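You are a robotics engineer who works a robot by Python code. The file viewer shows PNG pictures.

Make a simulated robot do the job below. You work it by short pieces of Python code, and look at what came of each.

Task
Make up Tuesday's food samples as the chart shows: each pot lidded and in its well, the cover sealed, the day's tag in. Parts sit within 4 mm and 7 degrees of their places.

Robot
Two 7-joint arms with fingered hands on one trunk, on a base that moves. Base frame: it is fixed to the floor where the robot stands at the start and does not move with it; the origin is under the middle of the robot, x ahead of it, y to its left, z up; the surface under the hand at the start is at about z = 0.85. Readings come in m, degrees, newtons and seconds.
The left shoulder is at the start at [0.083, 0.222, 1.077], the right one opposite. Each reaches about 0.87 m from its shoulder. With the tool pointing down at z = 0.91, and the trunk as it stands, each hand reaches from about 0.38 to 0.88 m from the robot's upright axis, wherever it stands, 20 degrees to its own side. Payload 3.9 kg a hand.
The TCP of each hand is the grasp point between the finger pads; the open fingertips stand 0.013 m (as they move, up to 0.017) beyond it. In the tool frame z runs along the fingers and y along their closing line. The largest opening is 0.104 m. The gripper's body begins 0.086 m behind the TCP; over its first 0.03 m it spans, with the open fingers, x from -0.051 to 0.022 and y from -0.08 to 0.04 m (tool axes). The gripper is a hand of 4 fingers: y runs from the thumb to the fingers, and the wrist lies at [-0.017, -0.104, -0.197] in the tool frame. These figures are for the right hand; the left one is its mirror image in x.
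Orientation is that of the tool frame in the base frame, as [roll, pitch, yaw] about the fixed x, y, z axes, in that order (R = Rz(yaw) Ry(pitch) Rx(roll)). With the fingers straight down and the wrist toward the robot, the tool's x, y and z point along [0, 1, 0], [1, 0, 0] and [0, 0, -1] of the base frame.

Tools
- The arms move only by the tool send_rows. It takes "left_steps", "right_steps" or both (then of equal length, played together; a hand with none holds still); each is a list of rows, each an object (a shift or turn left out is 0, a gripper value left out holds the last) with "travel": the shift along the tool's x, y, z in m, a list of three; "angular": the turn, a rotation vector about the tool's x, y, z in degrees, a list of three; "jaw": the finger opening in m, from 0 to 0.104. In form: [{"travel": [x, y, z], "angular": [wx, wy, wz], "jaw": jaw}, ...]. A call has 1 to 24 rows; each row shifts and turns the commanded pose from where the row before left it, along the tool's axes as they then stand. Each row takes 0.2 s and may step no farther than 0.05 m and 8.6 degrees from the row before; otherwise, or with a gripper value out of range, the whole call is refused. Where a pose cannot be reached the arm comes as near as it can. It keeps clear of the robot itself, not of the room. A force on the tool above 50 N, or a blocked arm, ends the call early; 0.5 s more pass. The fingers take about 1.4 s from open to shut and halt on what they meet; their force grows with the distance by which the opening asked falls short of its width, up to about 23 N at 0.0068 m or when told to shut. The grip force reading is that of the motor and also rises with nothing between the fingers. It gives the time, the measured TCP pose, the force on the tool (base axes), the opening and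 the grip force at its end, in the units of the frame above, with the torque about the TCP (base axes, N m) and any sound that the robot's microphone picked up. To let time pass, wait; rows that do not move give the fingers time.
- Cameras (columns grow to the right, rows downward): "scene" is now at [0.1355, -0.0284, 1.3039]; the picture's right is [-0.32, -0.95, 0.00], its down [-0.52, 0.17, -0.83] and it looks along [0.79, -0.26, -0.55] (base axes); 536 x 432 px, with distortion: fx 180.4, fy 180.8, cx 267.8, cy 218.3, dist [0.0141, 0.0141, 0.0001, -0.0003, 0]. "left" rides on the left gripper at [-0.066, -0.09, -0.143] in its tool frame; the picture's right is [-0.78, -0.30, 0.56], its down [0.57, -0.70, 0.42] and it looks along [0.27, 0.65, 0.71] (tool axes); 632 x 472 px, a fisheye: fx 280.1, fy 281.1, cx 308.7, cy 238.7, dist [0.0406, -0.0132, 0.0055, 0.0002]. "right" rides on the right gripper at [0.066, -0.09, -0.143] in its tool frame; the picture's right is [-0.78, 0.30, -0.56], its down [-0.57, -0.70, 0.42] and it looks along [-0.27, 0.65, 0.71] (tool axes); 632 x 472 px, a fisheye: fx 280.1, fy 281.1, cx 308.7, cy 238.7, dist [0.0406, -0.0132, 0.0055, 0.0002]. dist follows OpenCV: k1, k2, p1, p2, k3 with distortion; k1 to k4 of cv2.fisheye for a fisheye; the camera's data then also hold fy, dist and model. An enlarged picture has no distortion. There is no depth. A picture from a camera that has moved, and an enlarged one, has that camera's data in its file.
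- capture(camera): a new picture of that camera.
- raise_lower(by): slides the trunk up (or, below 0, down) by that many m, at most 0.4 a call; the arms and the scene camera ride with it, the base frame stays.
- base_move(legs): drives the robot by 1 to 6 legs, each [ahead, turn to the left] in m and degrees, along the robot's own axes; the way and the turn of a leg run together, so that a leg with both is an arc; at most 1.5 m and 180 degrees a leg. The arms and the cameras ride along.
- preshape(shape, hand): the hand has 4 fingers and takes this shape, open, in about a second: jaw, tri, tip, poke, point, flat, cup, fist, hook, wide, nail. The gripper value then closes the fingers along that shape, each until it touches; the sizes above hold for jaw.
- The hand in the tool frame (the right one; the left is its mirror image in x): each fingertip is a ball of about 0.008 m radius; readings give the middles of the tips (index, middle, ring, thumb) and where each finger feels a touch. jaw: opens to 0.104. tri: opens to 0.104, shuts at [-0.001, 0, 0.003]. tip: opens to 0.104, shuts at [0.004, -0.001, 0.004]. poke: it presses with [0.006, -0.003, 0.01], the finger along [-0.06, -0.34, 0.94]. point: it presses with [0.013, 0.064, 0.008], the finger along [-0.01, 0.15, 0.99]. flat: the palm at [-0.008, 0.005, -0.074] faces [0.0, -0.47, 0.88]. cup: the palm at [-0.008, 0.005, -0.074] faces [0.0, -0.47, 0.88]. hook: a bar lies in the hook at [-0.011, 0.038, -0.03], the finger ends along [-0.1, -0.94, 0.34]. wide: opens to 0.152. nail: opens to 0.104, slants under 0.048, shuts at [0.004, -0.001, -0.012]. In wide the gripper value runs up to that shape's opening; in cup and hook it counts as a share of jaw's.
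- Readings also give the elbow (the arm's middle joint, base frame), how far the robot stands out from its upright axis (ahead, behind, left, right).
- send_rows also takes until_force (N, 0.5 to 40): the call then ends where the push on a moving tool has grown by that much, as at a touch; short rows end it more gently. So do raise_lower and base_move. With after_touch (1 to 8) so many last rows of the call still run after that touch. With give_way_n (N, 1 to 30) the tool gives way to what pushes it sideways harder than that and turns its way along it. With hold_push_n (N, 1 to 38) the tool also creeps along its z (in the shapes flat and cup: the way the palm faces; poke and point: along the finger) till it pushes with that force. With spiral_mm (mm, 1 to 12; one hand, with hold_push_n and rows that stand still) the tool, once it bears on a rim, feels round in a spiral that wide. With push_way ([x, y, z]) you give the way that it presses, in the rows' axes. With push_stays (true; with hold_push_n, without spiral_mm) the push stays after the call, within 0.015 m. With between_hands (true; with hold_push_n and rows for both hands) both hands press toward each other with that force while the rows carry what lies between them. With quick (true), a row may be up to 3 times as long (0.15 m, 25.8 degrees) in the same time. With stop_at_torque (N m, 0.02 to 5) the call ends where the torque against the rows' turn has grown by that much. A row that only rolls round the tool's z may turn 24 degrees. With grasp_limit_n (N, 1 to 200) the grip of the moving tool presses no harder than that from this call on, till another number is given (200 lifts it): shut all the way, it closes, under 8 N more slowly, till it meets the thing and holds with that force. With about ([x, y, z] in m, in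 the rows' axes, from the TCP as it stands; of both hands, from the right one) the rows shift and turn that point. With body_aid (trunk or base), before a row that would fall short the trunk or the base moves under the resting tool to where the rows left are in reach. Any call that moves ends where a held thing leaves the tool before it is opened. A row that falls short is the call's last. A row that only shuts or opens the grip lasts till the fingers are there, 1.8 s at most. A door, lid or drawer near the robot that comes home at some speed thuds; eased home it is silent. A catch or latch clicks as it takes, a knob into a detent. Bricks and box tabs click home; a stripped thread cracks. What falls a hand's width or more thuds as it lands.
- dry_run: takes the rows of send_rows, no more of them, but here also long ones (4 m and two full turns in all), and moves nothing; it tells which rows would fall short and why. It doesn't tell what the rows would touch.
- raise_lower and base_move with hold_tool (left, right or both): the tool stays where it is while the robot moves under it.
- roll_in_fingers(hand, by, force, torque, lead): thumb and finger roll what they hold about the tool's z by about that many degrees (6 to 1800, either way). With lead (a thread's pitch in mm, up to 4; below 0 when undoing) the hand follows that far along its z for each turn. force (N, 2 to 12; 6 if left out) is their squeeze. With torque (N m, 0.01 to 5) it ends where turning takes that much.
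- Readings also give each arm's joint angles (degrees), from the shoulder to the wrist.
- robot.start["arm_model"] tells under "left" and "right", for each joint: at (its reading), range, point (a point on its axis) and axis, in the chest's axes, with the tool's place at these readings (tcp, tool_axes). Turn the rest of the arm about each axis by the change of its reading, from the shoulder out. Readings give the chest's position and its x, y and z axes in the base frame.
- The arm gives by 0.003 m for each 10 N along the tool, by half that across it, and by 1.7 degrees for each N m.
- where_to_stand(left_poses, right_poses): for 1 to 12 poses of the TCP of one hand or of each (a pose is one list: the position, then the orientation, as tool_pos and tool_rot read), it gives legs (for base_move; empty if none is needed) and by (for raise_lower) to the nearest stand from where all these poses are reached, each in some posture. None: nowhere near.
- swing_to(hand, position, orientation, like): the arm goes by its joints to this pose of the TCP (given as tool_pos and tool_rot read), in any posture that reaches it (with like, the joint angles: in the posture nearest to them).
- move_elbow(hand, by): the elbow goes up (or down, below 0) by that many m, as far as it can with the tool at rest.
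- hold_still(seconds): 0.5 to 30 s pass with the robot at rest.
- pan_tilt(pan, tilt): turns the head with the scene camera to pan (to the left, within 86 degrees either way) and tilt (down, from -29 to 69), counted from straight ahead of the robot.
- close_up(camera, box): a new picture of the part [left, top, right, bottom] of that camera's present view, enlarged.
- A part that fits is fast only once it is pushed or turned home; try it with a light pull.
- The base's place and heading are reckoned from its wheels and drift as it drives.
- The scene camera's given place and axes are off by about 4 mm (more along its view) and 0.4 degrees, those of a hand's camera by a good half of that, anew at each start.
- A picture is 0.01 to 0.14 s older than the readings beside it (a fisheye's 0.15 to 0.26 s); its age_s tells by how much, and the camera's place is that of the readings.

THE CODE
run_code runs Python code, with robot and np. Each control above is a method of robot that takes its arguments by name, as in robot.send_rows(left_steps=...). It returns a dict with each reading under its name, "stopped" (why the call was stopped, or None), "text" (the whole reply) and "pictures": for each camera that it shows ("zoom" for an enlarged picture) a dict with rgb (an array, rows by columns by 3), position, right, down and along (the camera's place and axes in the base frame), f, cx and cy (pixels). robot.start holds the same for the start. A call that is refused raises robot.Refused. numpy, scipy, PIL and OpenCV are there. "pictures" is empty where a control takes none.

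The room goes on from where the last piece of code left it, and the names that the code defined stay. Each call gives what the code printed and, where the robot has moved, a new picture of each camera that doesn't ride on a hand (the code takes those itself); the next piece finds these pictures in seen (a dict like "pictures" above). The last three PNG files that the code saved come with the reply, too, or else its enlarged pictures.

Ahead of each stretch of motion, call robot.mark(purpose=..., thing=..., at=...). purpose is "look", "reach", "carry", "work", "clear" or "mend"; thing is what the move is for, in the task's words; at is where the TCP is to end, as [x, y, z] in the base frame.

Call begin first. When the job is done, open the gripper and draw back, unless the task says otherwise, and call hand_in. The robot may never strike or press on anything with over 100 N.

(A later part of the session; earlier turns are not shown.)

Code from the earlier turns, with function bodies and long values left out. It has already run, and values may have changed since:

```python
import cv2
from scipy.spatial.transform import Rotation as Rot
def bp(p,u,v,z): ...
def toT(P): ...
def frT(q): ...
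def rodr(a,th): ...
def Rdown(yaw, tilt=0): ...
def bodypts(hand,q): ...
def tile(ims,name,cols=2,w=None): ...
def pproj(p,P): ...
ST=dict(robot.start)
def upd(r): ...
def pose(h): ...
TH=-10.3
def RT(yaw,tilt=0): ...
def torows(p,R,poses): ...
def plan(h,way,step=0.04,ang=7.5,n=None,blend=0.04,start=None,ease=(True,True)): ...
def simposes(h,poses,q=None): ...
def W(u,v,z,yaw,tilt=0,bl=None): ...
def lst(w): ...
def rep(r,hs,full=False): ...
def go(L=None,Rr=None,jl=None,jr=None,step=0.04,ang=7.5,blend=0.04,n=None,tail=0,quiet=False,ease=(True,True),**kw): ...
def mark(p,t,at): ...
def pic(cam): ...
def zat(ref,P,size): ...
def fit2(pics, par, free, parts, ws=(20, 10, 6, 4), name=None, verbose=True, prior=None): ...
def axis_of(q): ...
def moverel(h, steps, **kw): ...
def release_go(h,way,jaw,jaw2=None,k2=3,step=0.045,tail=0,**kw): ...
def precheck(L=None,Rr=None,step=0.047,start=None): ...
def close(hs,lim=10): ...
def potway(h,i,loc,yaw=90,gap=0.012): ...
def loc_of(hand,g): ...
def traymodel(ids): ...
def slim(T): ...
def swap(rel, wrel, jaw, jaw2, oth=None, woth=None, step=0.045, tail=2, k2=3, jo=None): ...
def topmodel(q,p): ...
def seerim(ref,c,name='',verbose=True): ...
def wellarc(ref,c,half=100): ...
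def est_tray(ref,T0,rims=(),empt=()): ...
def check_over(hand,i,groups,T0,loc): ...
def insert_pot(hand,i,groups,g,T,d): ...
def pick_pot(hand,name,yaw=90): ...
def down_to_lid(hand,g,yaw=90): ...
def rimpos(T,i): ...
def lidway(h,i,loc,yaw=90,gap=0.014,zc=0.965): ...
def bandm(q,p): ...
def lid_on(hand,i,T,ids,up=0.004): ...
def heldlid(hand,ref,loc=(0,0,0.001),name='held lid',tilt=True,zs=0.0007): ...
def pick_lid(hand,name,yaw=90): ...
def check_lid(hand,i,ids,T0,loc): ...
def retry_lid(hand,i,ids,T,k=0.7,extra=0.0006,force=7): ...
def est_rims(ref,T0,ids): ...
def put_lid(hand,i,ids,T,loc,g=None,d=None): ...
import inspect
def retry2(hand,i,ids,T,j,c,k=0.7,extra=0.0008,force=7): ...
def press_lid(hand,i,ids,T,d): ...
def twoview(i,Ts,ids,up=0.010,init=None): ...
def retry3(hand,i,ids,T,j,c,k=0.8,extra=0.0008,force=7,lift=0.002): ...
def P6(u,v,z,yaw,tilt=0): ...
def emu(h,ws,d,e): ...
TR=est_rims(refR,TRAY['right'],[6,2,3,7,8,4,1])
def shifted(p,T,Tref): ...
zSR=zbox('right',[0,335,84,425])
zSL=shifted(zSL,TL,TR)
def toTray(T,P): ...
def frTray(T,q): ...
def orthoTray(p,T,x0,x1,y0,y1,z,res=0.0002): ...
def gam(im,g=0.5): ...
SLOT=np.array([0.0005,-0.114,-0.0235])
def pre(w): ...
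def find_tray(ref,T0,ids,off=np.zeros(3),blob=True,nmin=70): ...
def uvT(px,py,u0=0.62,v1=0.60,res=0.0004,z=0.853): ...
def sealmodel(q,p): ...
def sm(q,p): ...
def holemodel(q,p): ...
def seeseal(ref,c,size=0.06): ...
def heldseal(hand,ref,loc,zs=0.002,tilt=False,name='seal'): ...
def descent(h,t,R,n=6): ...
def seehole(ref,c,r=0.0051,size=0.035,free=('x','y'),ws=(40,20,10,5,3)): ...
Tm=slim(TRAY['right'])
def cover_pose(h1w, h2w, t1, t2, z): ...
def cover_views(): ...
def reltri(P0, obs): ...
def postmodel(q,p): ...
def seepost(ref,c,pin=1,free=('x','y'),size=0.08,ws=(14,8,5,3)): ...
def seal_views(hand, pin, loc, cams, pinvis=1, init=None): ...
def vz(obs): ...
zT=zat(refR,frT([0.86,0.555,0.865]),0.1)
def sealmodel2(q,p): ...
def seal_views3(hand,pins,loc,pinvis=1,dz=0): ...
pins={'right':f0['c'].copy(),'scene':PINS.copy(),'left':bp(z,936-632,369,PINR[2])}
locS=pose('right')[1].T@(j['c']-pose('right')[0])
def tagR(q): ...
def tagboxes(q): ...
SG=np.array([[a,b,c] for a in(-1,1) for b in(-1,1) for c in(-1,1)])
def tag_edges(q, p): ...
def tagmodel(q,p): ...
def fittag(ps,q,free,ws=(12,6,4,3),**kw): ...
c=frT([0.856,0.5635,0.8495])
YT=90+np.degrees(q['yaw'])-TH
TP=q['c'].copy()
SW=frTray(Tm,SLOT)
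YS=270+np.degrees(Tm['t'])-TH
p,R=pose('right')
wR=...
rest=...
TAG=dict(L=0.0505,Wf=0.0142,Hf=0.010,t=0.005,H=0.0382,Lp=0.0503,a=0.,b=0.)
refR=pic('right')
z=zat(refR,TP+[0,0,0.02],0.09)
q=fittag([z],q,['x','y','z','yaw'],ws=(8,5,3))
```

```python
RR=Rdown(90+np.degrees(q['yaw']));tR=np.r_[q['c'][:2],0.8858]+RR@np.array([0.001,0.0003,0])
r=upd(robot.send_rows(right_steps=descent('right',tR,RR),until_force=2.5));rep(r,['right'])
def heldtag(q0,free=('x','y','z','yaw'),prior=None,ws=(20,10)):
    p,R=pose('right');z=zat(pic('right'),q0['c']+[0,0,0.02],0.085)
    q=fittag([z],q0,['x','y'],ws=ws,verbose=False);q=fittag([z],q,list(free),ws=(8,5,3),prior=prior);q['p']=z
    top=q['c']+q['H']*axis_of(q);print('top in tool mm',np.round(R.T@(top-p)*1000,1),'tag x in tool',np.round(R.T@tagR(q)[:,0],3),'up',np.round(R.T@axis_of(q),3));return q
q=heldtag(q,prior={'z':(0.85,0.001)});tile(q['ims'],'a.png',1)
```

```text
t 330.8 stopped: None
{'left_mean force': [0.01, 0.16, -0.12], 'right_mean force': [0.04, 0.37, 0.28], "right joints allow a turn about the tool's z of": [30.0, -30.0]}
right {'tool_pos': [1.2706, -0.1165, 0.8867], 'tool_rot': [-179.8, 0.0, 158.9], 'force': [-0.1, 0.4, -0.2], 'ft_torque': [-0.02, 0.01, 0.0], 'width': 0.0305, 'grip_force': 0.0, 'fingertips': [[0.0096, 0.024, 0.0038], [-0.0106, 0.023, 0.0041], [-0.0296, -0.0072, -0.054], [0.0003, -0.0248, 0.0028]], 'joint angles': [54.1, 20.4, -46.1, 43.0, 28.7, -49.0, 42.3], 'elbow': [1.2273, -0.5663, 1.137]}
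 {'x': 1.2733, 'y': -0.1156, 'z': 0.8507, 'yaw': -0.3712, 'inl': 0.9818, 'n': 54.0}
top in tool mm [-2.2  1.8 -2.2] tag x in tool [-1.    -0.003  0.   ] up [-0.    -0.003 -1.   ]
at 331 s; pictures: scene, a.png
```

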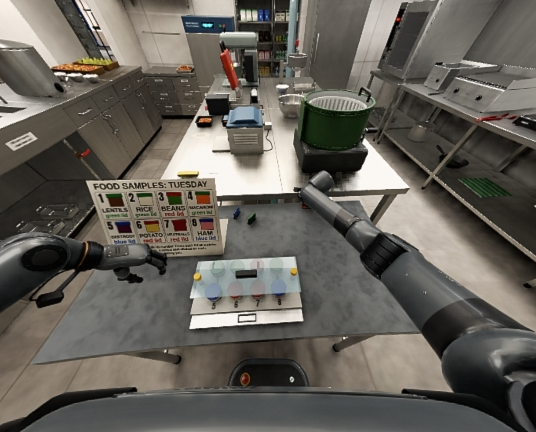

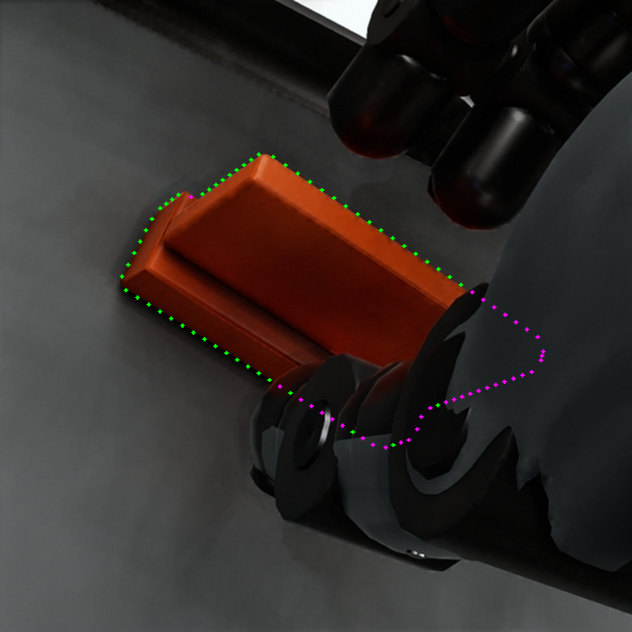

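```python
r=upd(robot.send_rows(right_steps=[{'travel':[0,0.0013,0.001],'jaw':0.02},{'jaw':0.0},{'travel':[0,0,0]}],grasp_limit_n=10));rep(r,['right'])
q=heldtag(q,free=('x','y','z','yaw','a','b'),prior={'z':(0.8503,0.001)});tile(q['ims'],'a.png',1);print(np.degrees([q['a'],q['b']]))
```

```text
t 332.7 stopped: None
{'left_mean force': [0.08, 0.04, 0.07], 'right_mean force': [-0.02, -0.14, 0.3], 'right_touch': [[0.0088, 0.0043, 0.0042], [-0.0105, 0.0005, 0.0035], None, [-0.0009, -0.0032, 0.0027]], "right joints allow a turn about the tool's z of": [30.0, -30.0]}
right {'tool_pos': [1.2707, -0.1167, 0.8853], 'tool_rot': [-179.8, 0.0, 158.9], 'force': [-0.2, -0.2, -0.1], 'ft_torque': [0.0, 0.04, -0.01], 'width': 0.0, 'grip_force': 10.1, 'fingertips': [[0.0074, 0.0102, 0.0043], [-0.0104, 0.0062, 0.0039], [-0.0295, -0.0071, -0.0566], [0.0003, -0.0089, 0.0029]], 'joint angles': [54.4, 20.1, -46.2, 42.0, 28.9, -48.5, 42.1], 'elbow': [1.2271, -0.5626, 1.1426]}
 {'x': 1.2742, 'y': -0.1139, 'z': 0.8501, 'yaw': -0.3889, 'a': -0.0242, 'b': -0.0234, 'inl': 0.7778, 'n': 21.0}
top in tool mm [-1.7  2.6 -3. ] tag x in tool [-1.    -0.021 -0.013] up [ 0.014 -0.034 -0.999]
[-1.3889 -1.3402]
at 333 s; pictures: scene, a.png
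```

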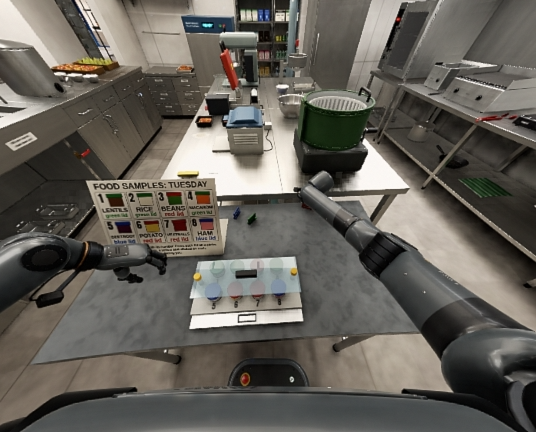

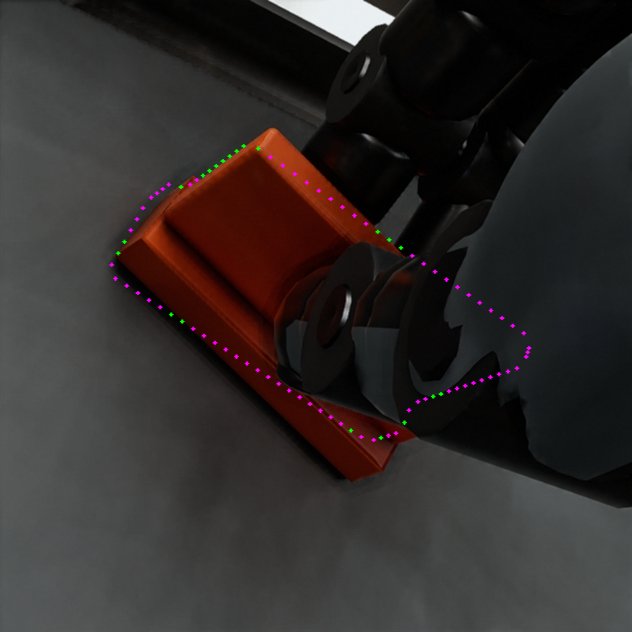

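```python
q0=dict(q,a=0,b=0,yaw=np.radians(-21.3-12),x=1.272,y=-0.1165);q0['c']=np.array([q0['x'],q0['y'],q0['z']])
q=heldtag(q0,free=('x','y','z','yaw','a','b'),prior={'z':(0.8503,0.001)});tile(q['ims'],'a.png',1);print(np.degrees([q['a'],q['b'],q['yaw']]))
p,R=pose('right');TAGR=R.T@tagR(q);TAGP=R.T@(q['c']-p)
def tag_target(base,yaw):
    Rn=rodr(np.array([0,0,1.]),yaw)@TAGR.T;return (np.array(base)-Rn@TAGP,Rn)
YAWS=Tm['t']+np.pi
tp=tag_target(SW+[0,0,0.009+0.016],YAWS);print(toT(tp[0]),Rot.from_matrix(tp[1]).as_euler('xyz',degrees=True))
```

```text
{'x': 1.2728, 'y': -0.1171, 'z': 0.8518, 'yaw': -0.5881, 'a': 0.0085, 'b': 0.0225, 'inl': 0.9559, 'n': 65.0}
top in tool mm [-2.1  1.3 -4.7] tag x in tool [-0.976 -0.218 -0.005] up [ 0.     0.021 -1.   ]
[  0.4847   1.2907 -33.696 ]
[0.5771 0.0767 0.9117] [178.8216  -0.0125   1.3375]
at 333 s; pictures: a.png
```

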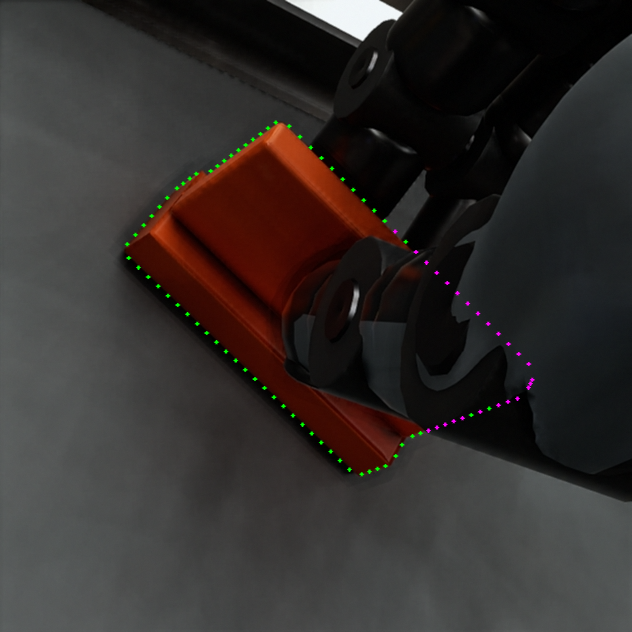

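```python
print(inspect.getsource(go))
p,R=pose('right')
wR=[(np.r_[p[:2],0.93],R,0.03),W(0.82,0.38,0.99,125,0,0.06),W(0.745,0.21,1.0,185,0,0.06),W(0.64,0.075,0.995,250,0,0.04),(np.r_[tp[0][:2],0.965],tp[1],0.02),tp]
ps=plan('right',wR,0.045,ang=8.4);print(len(ps))
for k,(P_,R_) in enumerate(ps): print(k,np.round(toT(P_),3),round((np.degrees(np.arctan2(R_[1,1],R_[0,1]))-TH)%360))
print(robot.dry_run(right_steps=torows(p,R,ps[::2]+[tp,(tp[0]-[0,0,0.03],tp[1])]))['text'])
```

```text
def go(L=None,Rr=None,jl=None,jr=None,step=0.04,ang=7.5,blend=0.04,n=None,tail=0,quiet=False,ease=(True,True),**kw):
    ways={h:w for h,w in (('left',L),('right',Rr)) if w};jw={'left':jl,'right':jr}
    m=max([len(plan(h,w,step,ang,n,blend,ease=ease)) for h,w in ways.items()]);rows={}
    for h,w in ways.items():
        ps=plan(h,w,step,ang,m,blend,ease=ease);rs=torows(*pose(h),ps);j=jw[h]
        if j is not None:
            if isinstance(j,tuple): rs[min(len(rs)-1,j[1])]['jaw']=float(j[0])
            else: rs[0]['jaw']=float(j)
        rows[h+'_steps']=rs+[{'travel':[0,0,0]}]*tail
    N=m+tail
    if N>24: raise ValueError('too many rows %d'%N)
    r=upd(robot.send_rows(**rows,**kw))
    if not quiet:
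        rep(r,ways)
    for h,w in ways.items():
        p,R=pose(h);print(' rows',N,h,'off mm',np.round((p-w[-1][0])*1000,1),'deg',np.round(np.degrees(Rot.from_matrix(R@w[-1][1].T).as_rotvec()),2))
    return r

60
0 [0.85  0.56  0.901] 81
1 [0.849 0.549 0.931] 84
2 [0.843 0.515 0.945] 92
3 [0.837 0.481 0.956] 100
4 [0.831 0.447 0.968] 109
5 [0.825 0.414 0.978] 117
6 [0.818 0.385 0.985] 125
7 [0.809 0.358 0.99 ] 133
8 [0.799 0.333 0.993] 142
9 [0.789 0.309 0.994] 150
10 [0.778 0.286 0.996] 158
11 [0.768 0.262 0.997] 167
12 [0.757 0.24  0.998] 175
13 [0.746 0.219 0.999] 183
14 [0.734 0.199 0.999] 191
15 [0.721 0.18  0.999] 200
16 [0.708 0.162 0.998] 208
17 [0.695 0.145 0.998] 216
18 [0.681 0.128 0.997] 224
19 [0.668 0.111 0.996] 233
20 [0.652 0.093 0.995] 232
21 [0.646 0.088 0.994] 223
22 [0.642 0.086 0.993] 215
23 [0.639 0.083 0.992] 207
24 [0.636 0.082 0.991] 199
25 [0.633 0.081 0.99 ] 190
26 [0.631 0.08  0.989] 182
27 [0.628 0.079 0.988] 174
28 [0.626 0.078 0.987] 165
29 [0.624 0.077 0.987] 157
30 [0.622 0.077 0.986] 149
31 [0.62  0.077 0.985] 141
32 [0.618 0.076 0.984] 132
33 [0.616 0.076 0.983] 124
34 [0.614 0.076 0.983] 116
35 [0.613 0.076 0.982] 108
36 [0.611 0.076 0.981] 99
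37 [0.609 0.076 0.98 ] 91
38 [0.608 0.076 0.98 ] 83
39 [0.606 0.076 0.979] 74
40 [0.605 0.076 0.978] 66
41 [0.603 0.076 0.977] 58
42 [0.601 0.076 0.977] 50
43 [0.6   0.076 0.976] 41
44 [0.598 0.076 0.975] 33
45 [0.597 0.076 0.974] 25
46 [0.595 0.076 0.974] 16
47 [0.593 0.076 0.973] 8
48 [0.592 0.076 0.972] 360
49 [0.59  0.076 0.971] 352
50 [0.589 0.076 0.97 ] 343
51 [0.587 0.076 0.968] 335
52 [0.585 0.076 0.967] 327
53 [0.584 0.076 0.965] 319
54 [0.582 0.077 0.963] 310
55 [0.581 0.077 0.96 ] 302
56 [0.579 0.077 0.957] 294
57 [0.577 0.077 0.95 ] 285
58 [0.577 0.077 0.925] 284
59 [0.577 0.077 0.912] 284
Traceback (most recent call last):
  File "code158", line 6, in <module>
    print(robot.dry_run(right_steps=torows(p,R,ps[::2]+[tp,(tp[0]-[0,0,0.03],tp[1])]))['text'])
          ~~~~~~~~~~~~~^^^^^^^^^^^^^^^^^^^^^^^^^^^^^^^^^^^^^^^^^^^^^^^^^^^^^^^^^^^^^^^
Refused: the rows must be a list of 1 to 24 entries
at 333 s; pictures: none, as the robot has not moved
```

```python
p,R=pose('right')
way=[(np.r_[p[:2],0.93],R,0.03),(frT([0.82,0.38,0.985]),R,0.06),(frT([0.745,0.21,0.995]),R,0.06),(frT([0.64,0.075,0.99]),R,0.04),(np.r_[tp[0][:2],0.965],R)]
pp=[x[0] for x in plan('right',way,0.045,n=24)];print(len(pp))
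inc=np.r_[3,7,[8.5]*22];ya=np.cumsum(inc)
psA=[(P_,rodr(np.array([0,0,1.]),np.radians(a))@R) for P_,a in zip(pp,ya)]
for k,(P_,R_) in enumerate(psA): print(k,np.round(toT(P_),3),round((np.degrees(np.arctan2(R_[1,1],R_[0,1]))-TH)%360),end=';')
print(robot.dry_run(right_steps=torows(p,R,psA))['text'])
print(robot.dry_run(right_steps=torows(p,R,psA[1::2]+[tp,(tp[0]-[0,0,0.03],tp[1])]))['text'])
sims=simposes('right',psA+[tp]);print('chart',min(min(a[0],a[1]) for a in sims),np.round(sims[-1][4]),sims[-1][3])
Ba,ra,_=bodypts('left',np.array(ST['left_joint angles'],float))
print('arms',min((np.linalg.norm(Ba[:,None]-bodypts('right',s[4])[0][None],axis=2)-ra[:,None]-bodypts('right',s[4])[1][None]).min() for s in sims))
```

```text
24
0 [0.85  0.56  0.896] 84;1 [0.85  0.559 0.917] 91;2 [0.847 0.538 0.936] 100;3 [0.842 0.511 0.945] 108;4 [0.837 0.483 0.954] 117;5 [0.833 0.455 0.962] 125;6 [0.828 0.428 0.97 ] 134;7 [0.822 0.4   0.977] 142;8 [0.814 0.372 0.983] 151;9 [0.804 0.345 0.987] 159;10 [0.793 0.318 0.989] 168;11 [0.781 0.291 0.99 ] 176;12 [0.769 0.265 0.992] 185;13 [0.757 0.238 0.993] 193;14 [0.742 0.213 0.994] 202;15 [0.727 0.188 0.994] 210;16 [0.71  0.164 0.993] 219;17 [0.692 0.141 0.992] 227;18 [0.674 0.118 0.992] 236;19 [0.655 0.096 0.99 ] 244;20 [0.631 0.08  0.985] 253;21 [0.604 0.076 0.976] 261;22 [0.585 0.076 0.968] 270;23 [0.577 0.077 0.965] 278;every row is in reach
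right fingertips at the last pose, as now bent (base frame): [[0.908, -0.54, 0.96], [0.889, -0.535, 0.96], [0.871, -0.521, 1.022], [0.901, -0.521, 0.961]]
every row is in reach
right fingertips at the last pose, as now bent (base frame): [[0.909, -0.54, 0.876], [0.89, -0.536, 0.876], [0.871, -0.522, 0.938], [0.901, -0.521, 0.877]]
chart 0.20296587353693868 [  52.   16.  -71.  105.   93. -105.  -97.] [0.8795 0.1015 1.1176]
arms 0.13868527832067756
at 333 s; pictures: scene
```

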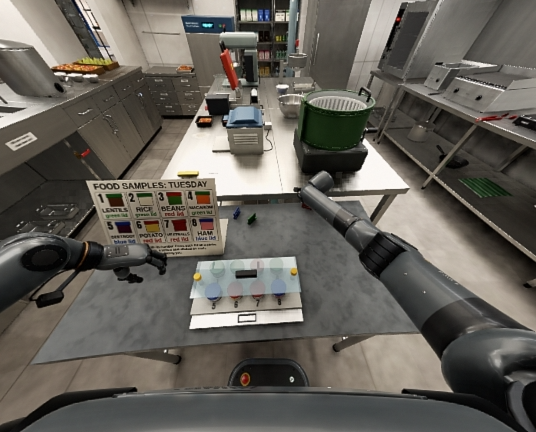

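```python
mark('carry','TUE tag to the front slot',tp[0])
r=upd(robot.send_rows(right_steps=torows(p,R,psA)));rep(r,['right'])
p,R=pose('right');print(toT(p))
def tagq():
    p,R=pose('right');Rt=R@TAGR;c=p+R@TAGP;n=Rt[:,2]
    return dict(TAG,x=c[0],y=c[1],z=c[2],c=c,a=n[0]/n[2],b=n[1]/n[2],yaw=np.arctan2(Rt[1,0],Rt[0,0]))
q0=tagq();q=heldtag(q0,free=('x','y','z','yaw','a','b'),prior={'z':(q0['z'],0.001)})
refS=pic('scene');refL=pic('left');refR=pic('right')
tile([q['ims'][0],refR,zat(refS,q['c'],0.16),zat(refL,q['c'],0.14)],'a.png')
```

```text
t 338.0 stopped: None
{'right_touch': [[0.009, 0.0049, 0.0035], [-0.0105, 0.0002, 0.0036], None, [-0.0007, -0.003, 0.003]], "right joints allow a turn about the tool's z of": [140.0, -110.0]}
right {'tool_pos': [0.9004, -0.53, 0.9627], 'tool_rot': [-180.0, -0.3, -4.1], 'force': [0.7, -0.2, 0.2], 'ft_torque': [-0.01, 0.01, -0.01], 'width': 0.0, 'grip_force': 10.1, 'fingertips': [[0.0074, 0.0102, 0.0043], [-0.0104, 0.0062, 0.0039], [-0.0298, -0.004, -0.0642], [0.0003, -0.0089, 0.0029]], 'joint angles': [61.3, 20.7, -70.3, 110.8, 102.3, -98.9, -88.3], 'elbow': [1.2175, -0.5471, 1.1619]}
[0.5756 0.0781 0.9627]
 {'x': 0.8983, 'y': -0.5292, 'z': 0.9297, 'yaw': 2.8602, 'a': -0.0077, 'b': -0.0469, 'inl': 0.9091, 'n': 60.0}
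top in tool mm [-2.2  1.1 -5.2] tag x in tool [-0.978 -0.208 -0.011] up [ 0.001  0.047 -0.999]
at 338 s; pictures: scene, a.png
```

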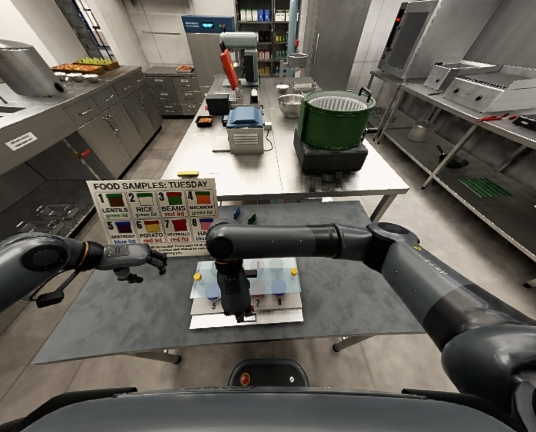

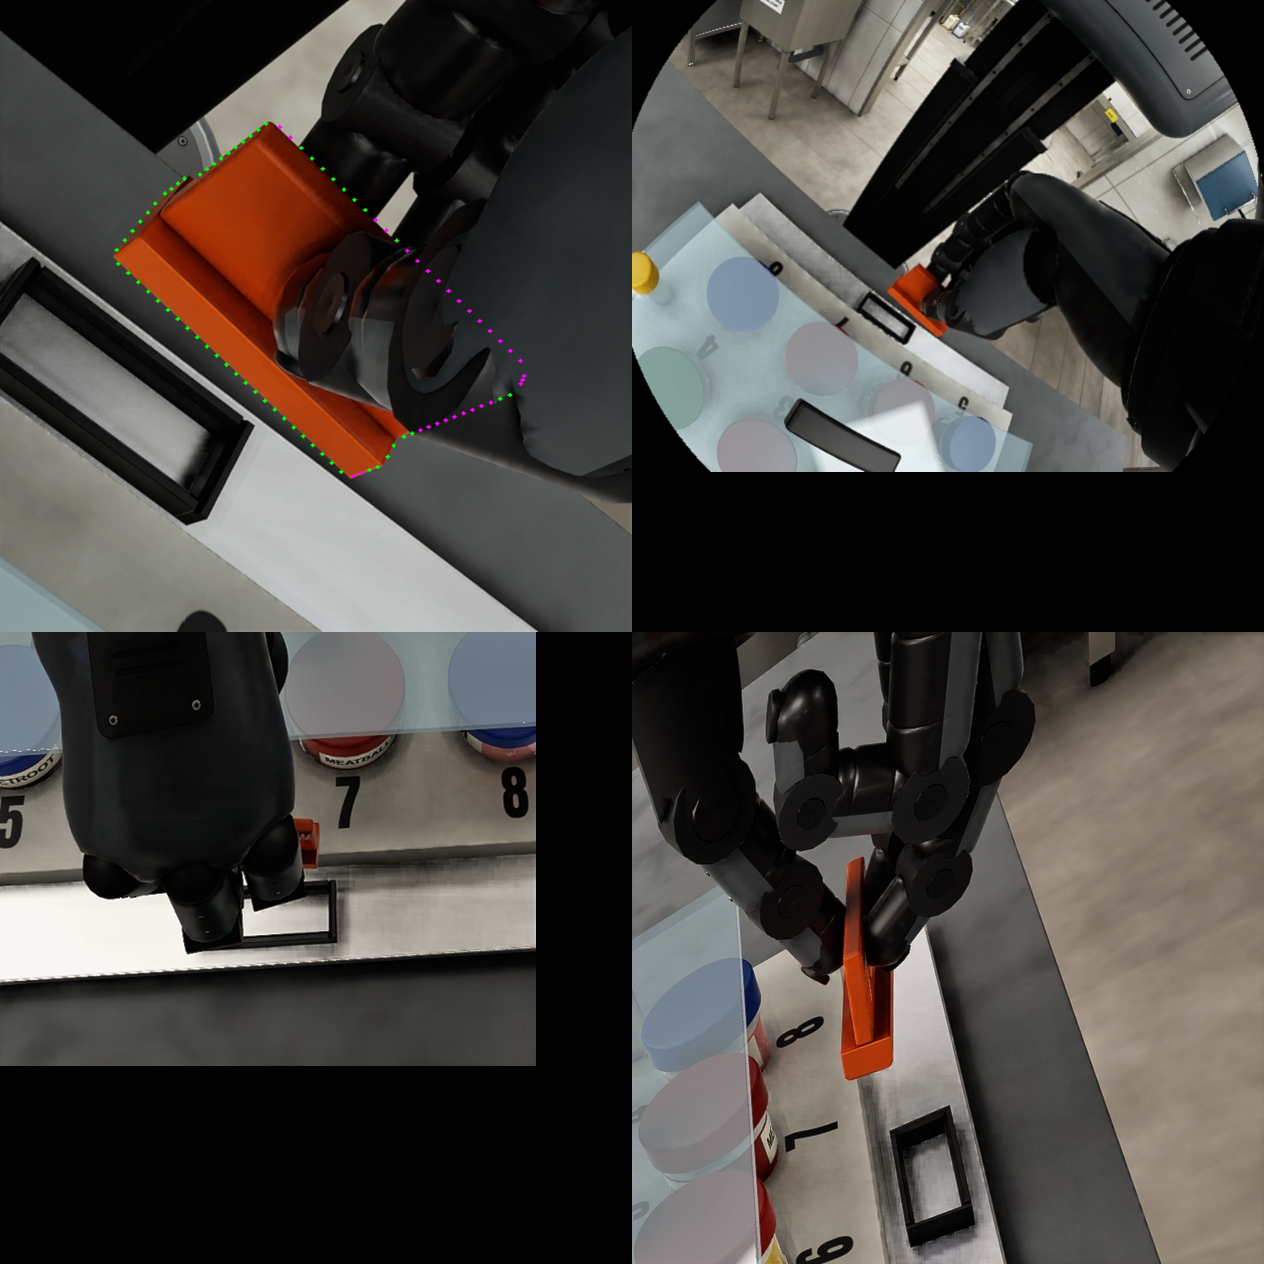

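```python
SL=dict(A=0.0287,B=0.011,Hs=0.0095)
def slot_edges(q,p):
    R=rodr(np.array([0,0,1.]),q['yaw']);o=np.array([q['x'],q['y'],q['z']]);cam=R.T@(p['position']-o);c=np.array([0,0,q['Hs']/2]);h=np.array([q['A'],q['B'],q['Hs']/2]);out=[]
    for ax in range(3):
        i1,i2=[i for i in range(3) if i!=ax]
        for s1 in(-1,1):
            for s2 in(-1,1):
                if (s1*(cam[i1]-c[i1])>h[i1])==(s2*(cam[i2]-c[i2])>h[i2]): continue
                n=max(4,int(h[ax]*2/0.0017));S=np.zeros((n,3));S[:,ax]=np.linspace(-1,1,n)*(1-0.002/h[ax]);S[:,i1]=s1;S[:,i2]=s2;out.append((ax,S))
    return out
def slotmodel(q,p):
    R=rodr(np.array([0,0,1.]),q['yaw']);o=np.array([q['x'],q['y'],q['z']]);c=np.array([0,0,q['Hs']/2]);h=np.array([q['A'],q['B'],q['Hs']/2])
    return [((c+S*h)@R.T+o,(c+S*h)@R.T+o+0.001*R[:,ax],(c@R.T+o)[None],'out_light') for ax,S in p['_se']]
def fitslot(ps,q,free,ws=(12,6,4,3),**kw):
    for p in ps:p['_se']=slot_edges(q,p)
    return fit2(ps,q,free,slotmodel,ws=ws,**kw)
c=frTray(TR,SLOT);s=fitslot([zSL,zSR],dict(SL,x=c[0],y=c[1],z=c[2],yaw=TR['t']),['x','y','z','yaw','A','B','Hs']);print(toTray(TR,s['c']))
ims=s['ims'];SL={k:s[k] for k in SL}
def seeslot(ref,c,free=('x','y','yaw'),yaw=None,ws=(30,15,8),size=0.085):
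    z=zat(ref,c+[0,0,0.005],size);s=fitslot([z],dict(SL,x=c[0],y=c[1],z=c[2],yaw=Tm['t'] if yaw is None else yaw),['x','y'],ws=ws,verbose=False)
    s=fitslot([z],s,list(free),ws=(6,4,3));s['p']=z;return s
sR=seeslot(refR,SW,('x','y','z','yaw'));sL=seeslot(refL,SW,('x','y','yaw'));print(SW)
tile(ims+sR['ims']+sL['ims'],'a.png')
```

```text
{'x': 0.8968, 'y': -0.5331, 'z': 0.8567, 'yaw': -0.1905, 'A': 0.0289, 'B': 0.0108, 'Hs': 0.0079, 'inl': 0.9171, 'n': 177.0}
[ 0.0005 -0.1142 -0.0197]
 {'x': 0.8998, 'y': -0.5338, 'z': 0.8536, 'yaw': -0.1773, 'inl': 0.902, 'n': 46.0}
 {'x': 0.9061, 'y': -0.5335, 'yaw': -0.1952, 'inl': 1.0, 'n': 86.0}
[ 0.8995 -0.5329  0.8532]
at 338 s; pictures: a.png
```

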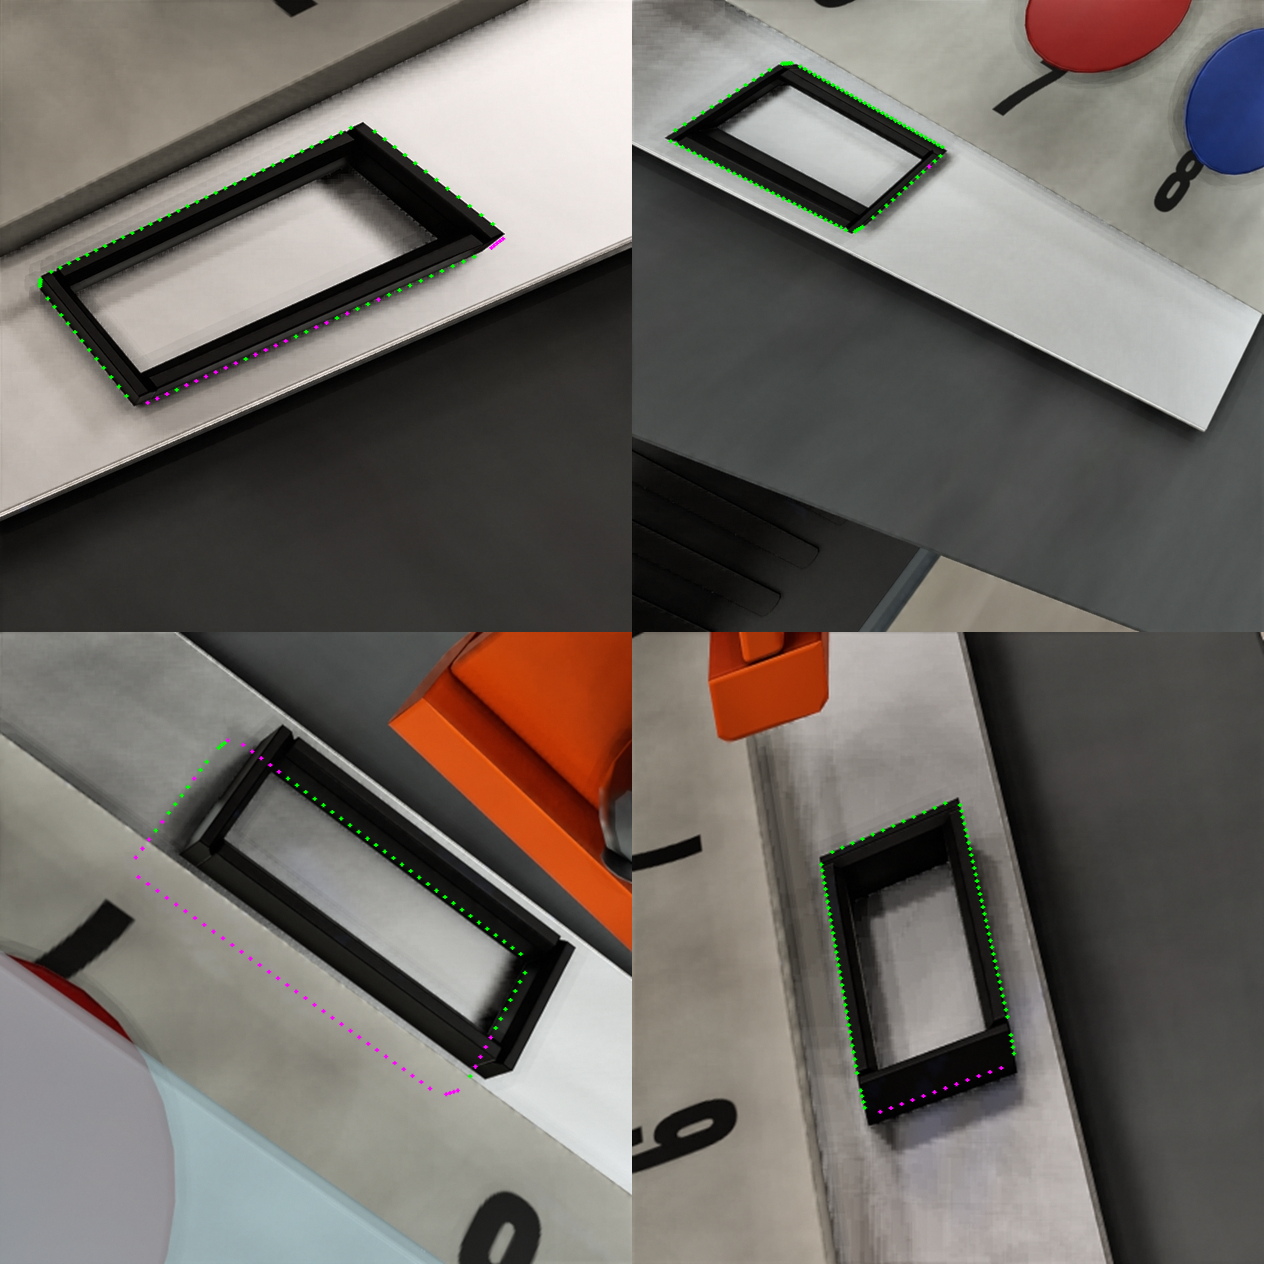

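```python
refL=pic('left');refR=pic('right')
SL['Hs']=0.010
c0=np.mean([bp(sR['p'],*uv,0.8645) for uv in ((288,95),(574,312),(512,437),(205,215))],0)-[0,0,0.010];print(c0)
sR=seeslot(refR,c0,('x','y','z','yaw'),ws=(25,12,8))
z=zat(refL,SW+[0,0,0.005],0.085);sL=fitslot([z],dict(SL,x=0.905,y=-0.5335,z=0.8545,yaw=Tm['t']),['x','y','yaw','Hs'],ws=(15,8,5,3))
q0=tagq();q=heldtag(q0,free=('x','y','z','yaw','a','b'),prior={'z':(q0['z'],0.001)})
tile(sR['ims']+sL['ims']+q['ims'],'a.png',3)
```

```text
[ 0.894  -0.538   0.8545]
 {'x': 0.8918, 'y': -0.5404, 'z': 0.8483, 'yaw': -0.1783, 'inl': 0.9895, 'n': 94.0}
 {'x': 0.9025, 'y': -0.5328, 'yaw': -0.1955, 'Hs': 0.0094, 'inl': 1.0, 'n': 100.0}
 {'x': 0.8983, 'y': -0.5292, 'z': 0.9296, 'yaw': 2.8604, 'a': -0.0082, 'b': -0.0481, 'inl': 0.9077, 'n': 59.0}
top in tool mm [-2.3  1.2 -5.1] tag x in tool [-0.978 -0.208 -0.011] up [ 0.001  0.048 -0.999]
at 338 s; pictures: a.png
```

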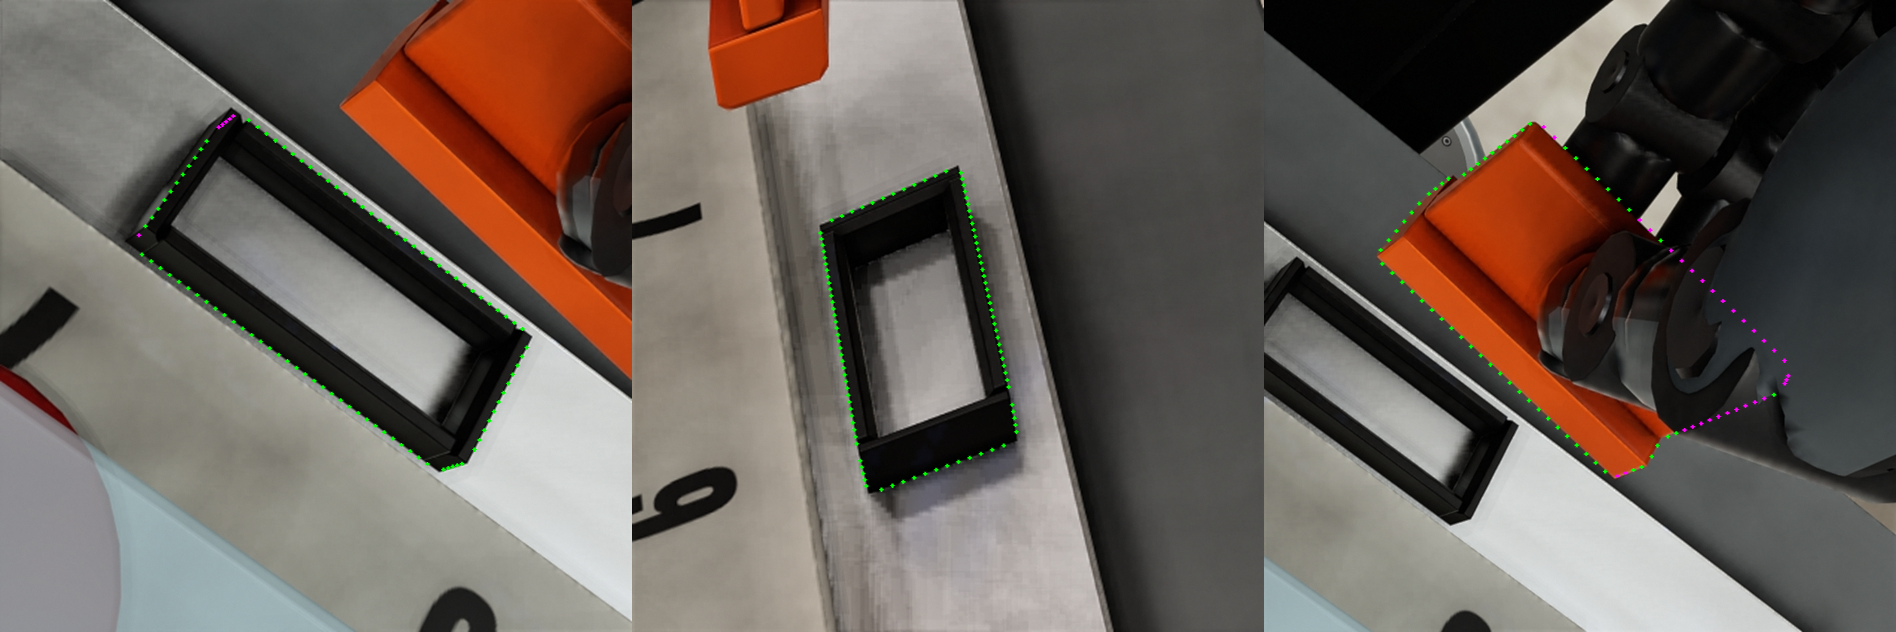

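```python
SL['Hs']=0.0095
def tag_views(sp,dz=0,ws=(12,8,5)):
    q0=tagq();ps=[];ims=[];s0=None;yaws=[]
    for cam in ('right','left'):
        ref=pic(cam);s=seeslot(ref,sp[cam][0],('x','y','yaw'),yaw=sp[cam][1],ws=ws);sp[cam]=(s['c'],s['yaw']);ims+=s['ims']
        if s0 is None:s0=s
        z=dict(zat(ref,q0['c']+s['c']-s0['c']+[0,0,0.016],0.09))
        Q=rodr(np.array([0,0,1.]),s0['yaw']-s['yaw']);z['position']=s0['c']+Q@(z['position']-s['c'])
        for k in('right','down','along'):z[k]=Q@z[k]
        ps.append(z)
    q=fittag(ps,q0,['x','y','z'],ws=(25,12,8),verbose=False);q=fittag(ps,q,['x','y','z','yaw','a','b'],ws=(8,5,3))
    Rs=rodr(np.array([0,0,1.]),s0['yaw']);d=s0['c']-q['c']
    print('slot - tag (slot axes) mm',np.round(Rs.T@d*1000,1),'yaw off',round(np.degrees(q['yaw']-s0['yaw']-np.pi),1),'tilt',np.round(np.degrees(Rs.T@axis_of(q))[:2],1))
    tile(ims+q['ims'],'a.png');return q,s0
sp={'right':(np.array([0.8943,-0.5375,0.8545]),-0.18),'left':(sL['c'],sL['yaw'])}
q,s0=tag_views(sp)
```

```text
{'x': 0.8942, 'y': -0.5383, 'yaw': -0.1798, 'inl': 0.6632, 'n': 63.0}
 {'x': 0.9024, 'y': -0.5328, 'yaw': -0.1954, 'inl': 0.99, 'n': 99.0}
 {'x': 0.8975, 'y': -0.5305, 'z': 0.9268, 'yaw': 2.853, 'a': -0.0105, 'b': -0.0546, 'inl': 0.8403, 'n': 121.0}
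slot - tag (slot axes) mm [ -1.9  -8.3 -72.3] yaw off -6.2 tilt [-0.  -3.2]
at 338 s; pictures: a.png
```

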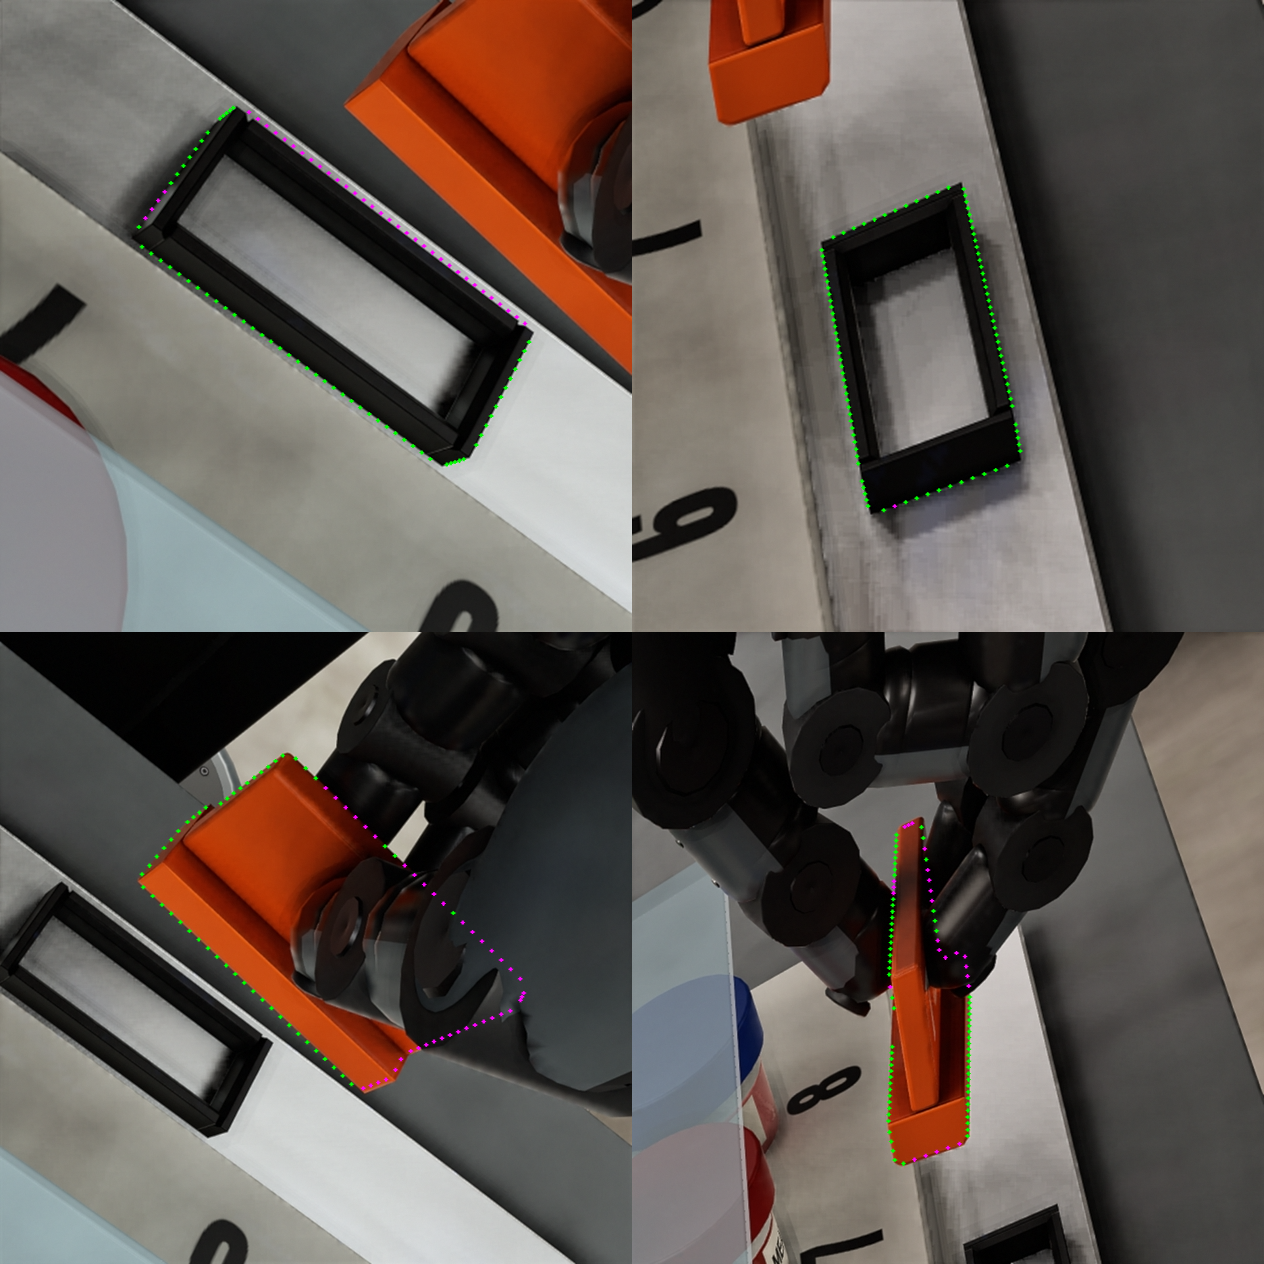

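```python
p,R=pose('right');TAGR=R.T@tagR(q);TAGP=R.T@(q['c']-p)
tp=tag_target(s0['c']+[0,0,0.0095+0.006],s0['yaw']+np.pi)
way=[(np.r_[tp[0][:2],tp[0][2]+0.025],tp[1],0.015),tp]
print(robot.dry_run(right_steps=torows(p,R,[way[0][:2],tp,(tp[0]-[0,0,0.022],tp[1])]))['text'][:120])
go(Rr=way,step=0.018,tail=2,quiet=True)
q,s0=tag_views(sp,ws=(20,12,6))
```

```text
every row is in reach
right fingertips at the last pose, as now bent (base frame): [[0.905, -0.545, 0.881], [0.886, -0.5
 rows 7 right off mm [ 0.6  1.1 -0.8] deg [ 0.25  0.23 -0.14]
 {'x': 0.8943, 'y': -0.5394, 'yaw': -0.1952, 'inl': 0.9038, 'n': 47.0}
 {'x': 0.9026, 'y': -0.5327, 'yaw': -0.1959, 'inl': 0.9773, 'n': 86.0}
 {'x': 0.8945, 'y': -0.5384, 'z': 0.8664, 'yaw': 2.9734, 'a': -0.0131, 'b': -0.0487, 'inl': 0.8319, 'n': 94.0}
slot - tag (slot axes) mm [  0.   -1.  -11.9] yaw off 1.5 tilt [-0.2 -2.9]
at 340 s; pictures: scene, a.png
```

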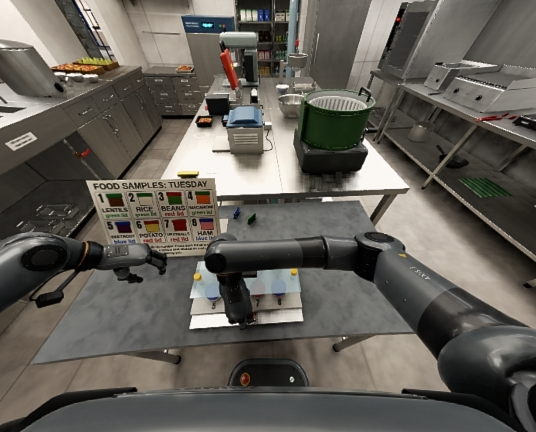

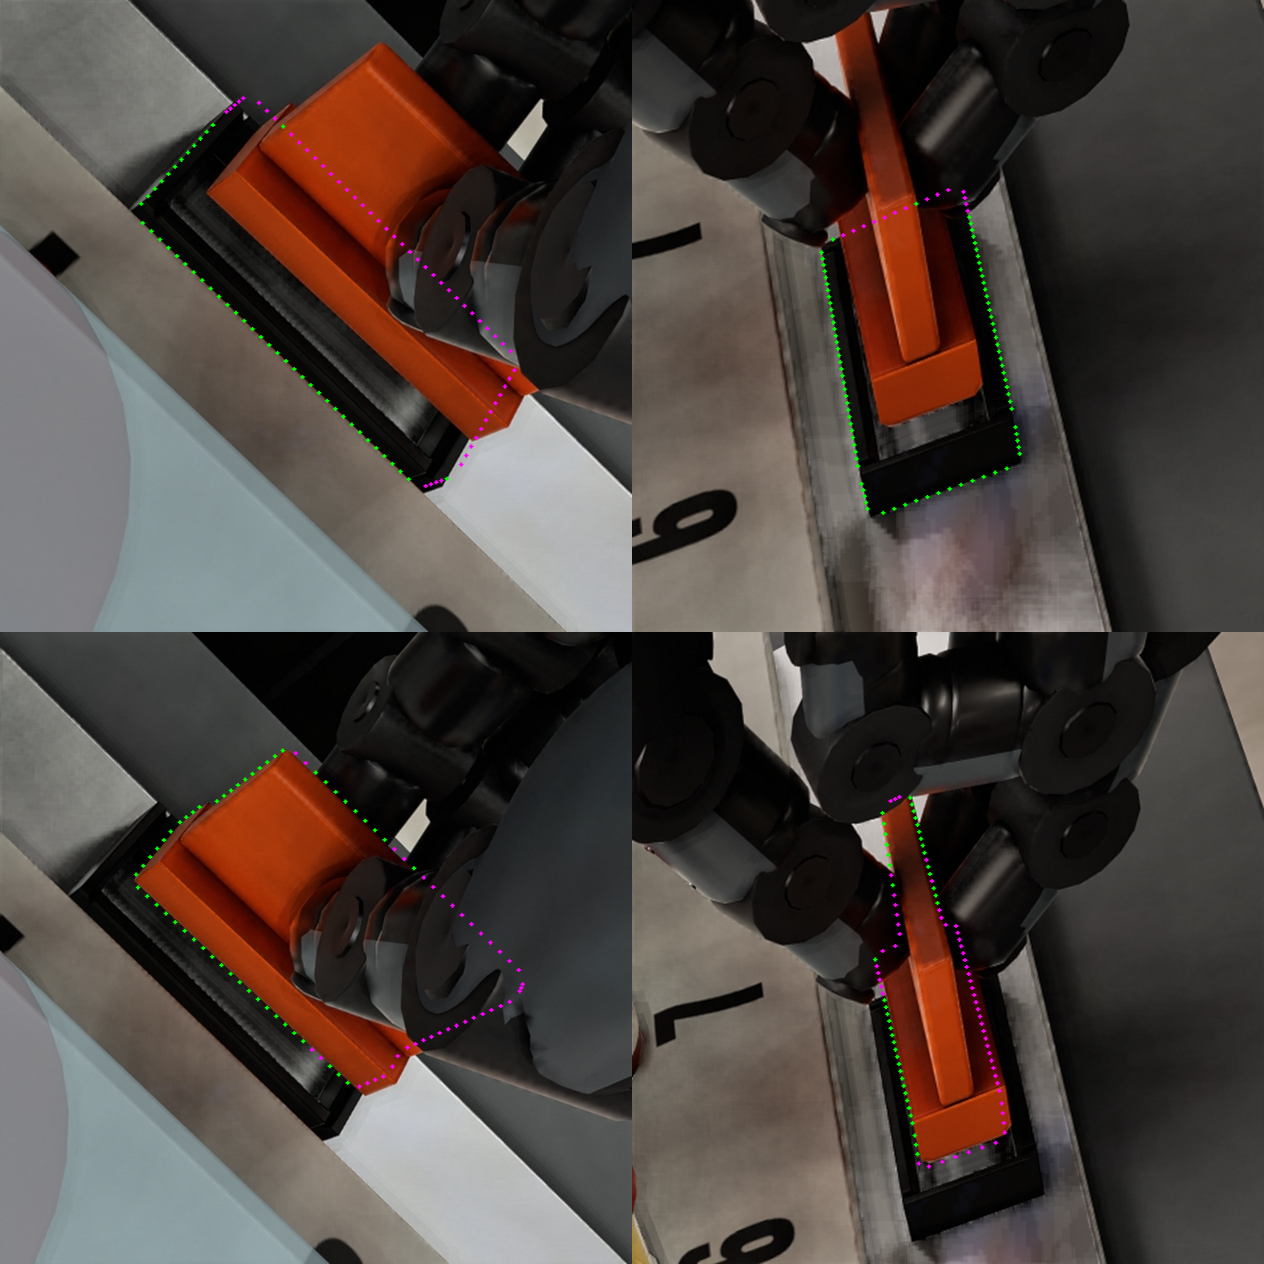

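```python
refL=pic('left');sL=seeslot(refL,sp['left'][0],('x','y','yaw'),yaw=sp['left'][1],ws=(8,5));zl=sL['p'];Rs=rodr(np.array([0,0,1.]),sL['yaw'])
c=sL['c']+[0,0,0.0135];qa=dict(TAG,x=c[0],y=c[1],z=c[2],yaw=sL['yaw']+np.pi)
qa=fittag([zl],qa,['y','z'],ws=(20,10,6),verbose=False);qa=fittag([zl],qa,['x','y','z','yaw','b'],ws=(6,4,3),prior={'x':(c[0],0.001)})
print('left only',np.round(Rs.T@(sL['c']-qa['c'])*1000,1),np.degrees(qa['yaw']-sL['yaw']-np.pi),np.degrees(qa['b']))
q0=tagq();qb=heldtag(q0,free=('x','y','z','yaw','a','b'),prior={'z':(q0['z'],0.0003)});print(np.degrees([qb['a'],qb['b'],qb['yaw']-np.pi]))
zr=zat(pic('right'),s0['c']+[0,0,0.008],0.07)
tile([qa['ims'][0],qb['ims'][0],gam(zr['rgb'],0.5)],'a.png',3)
```

```text
{'x': 0.9026, 'y': -0.5327, 'yaw': -0.1959, 'inl': 0.9773, 'n': 86.0}
 {'x': 0.9022, 'y': -0.5321, 'z': 0.8674, 'yaw': 2.9595, 'b': -0.0215, 'inl': 0.6545, 'n': 36.0}
left only [  0.5  -0.6 -12.9] 0.7901900443995407 -1.2345248302007947
 {'x': 0.8951, 'y': -0.537, 'z': 0.8692, 'yaw': 2.972, 'a': -0.0053, 'b': -0.0219, 'inl': 0.9655, 'n': 56.0}
top in tool mm [-3.   3.4 -2.2] tag x in tool [-0.979 -0.203 -0.004] up [-0.011  0.072 -0.997]
[-0.3024 -1.2564 -9.7169]
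at 340 s; pictures: a.png
```

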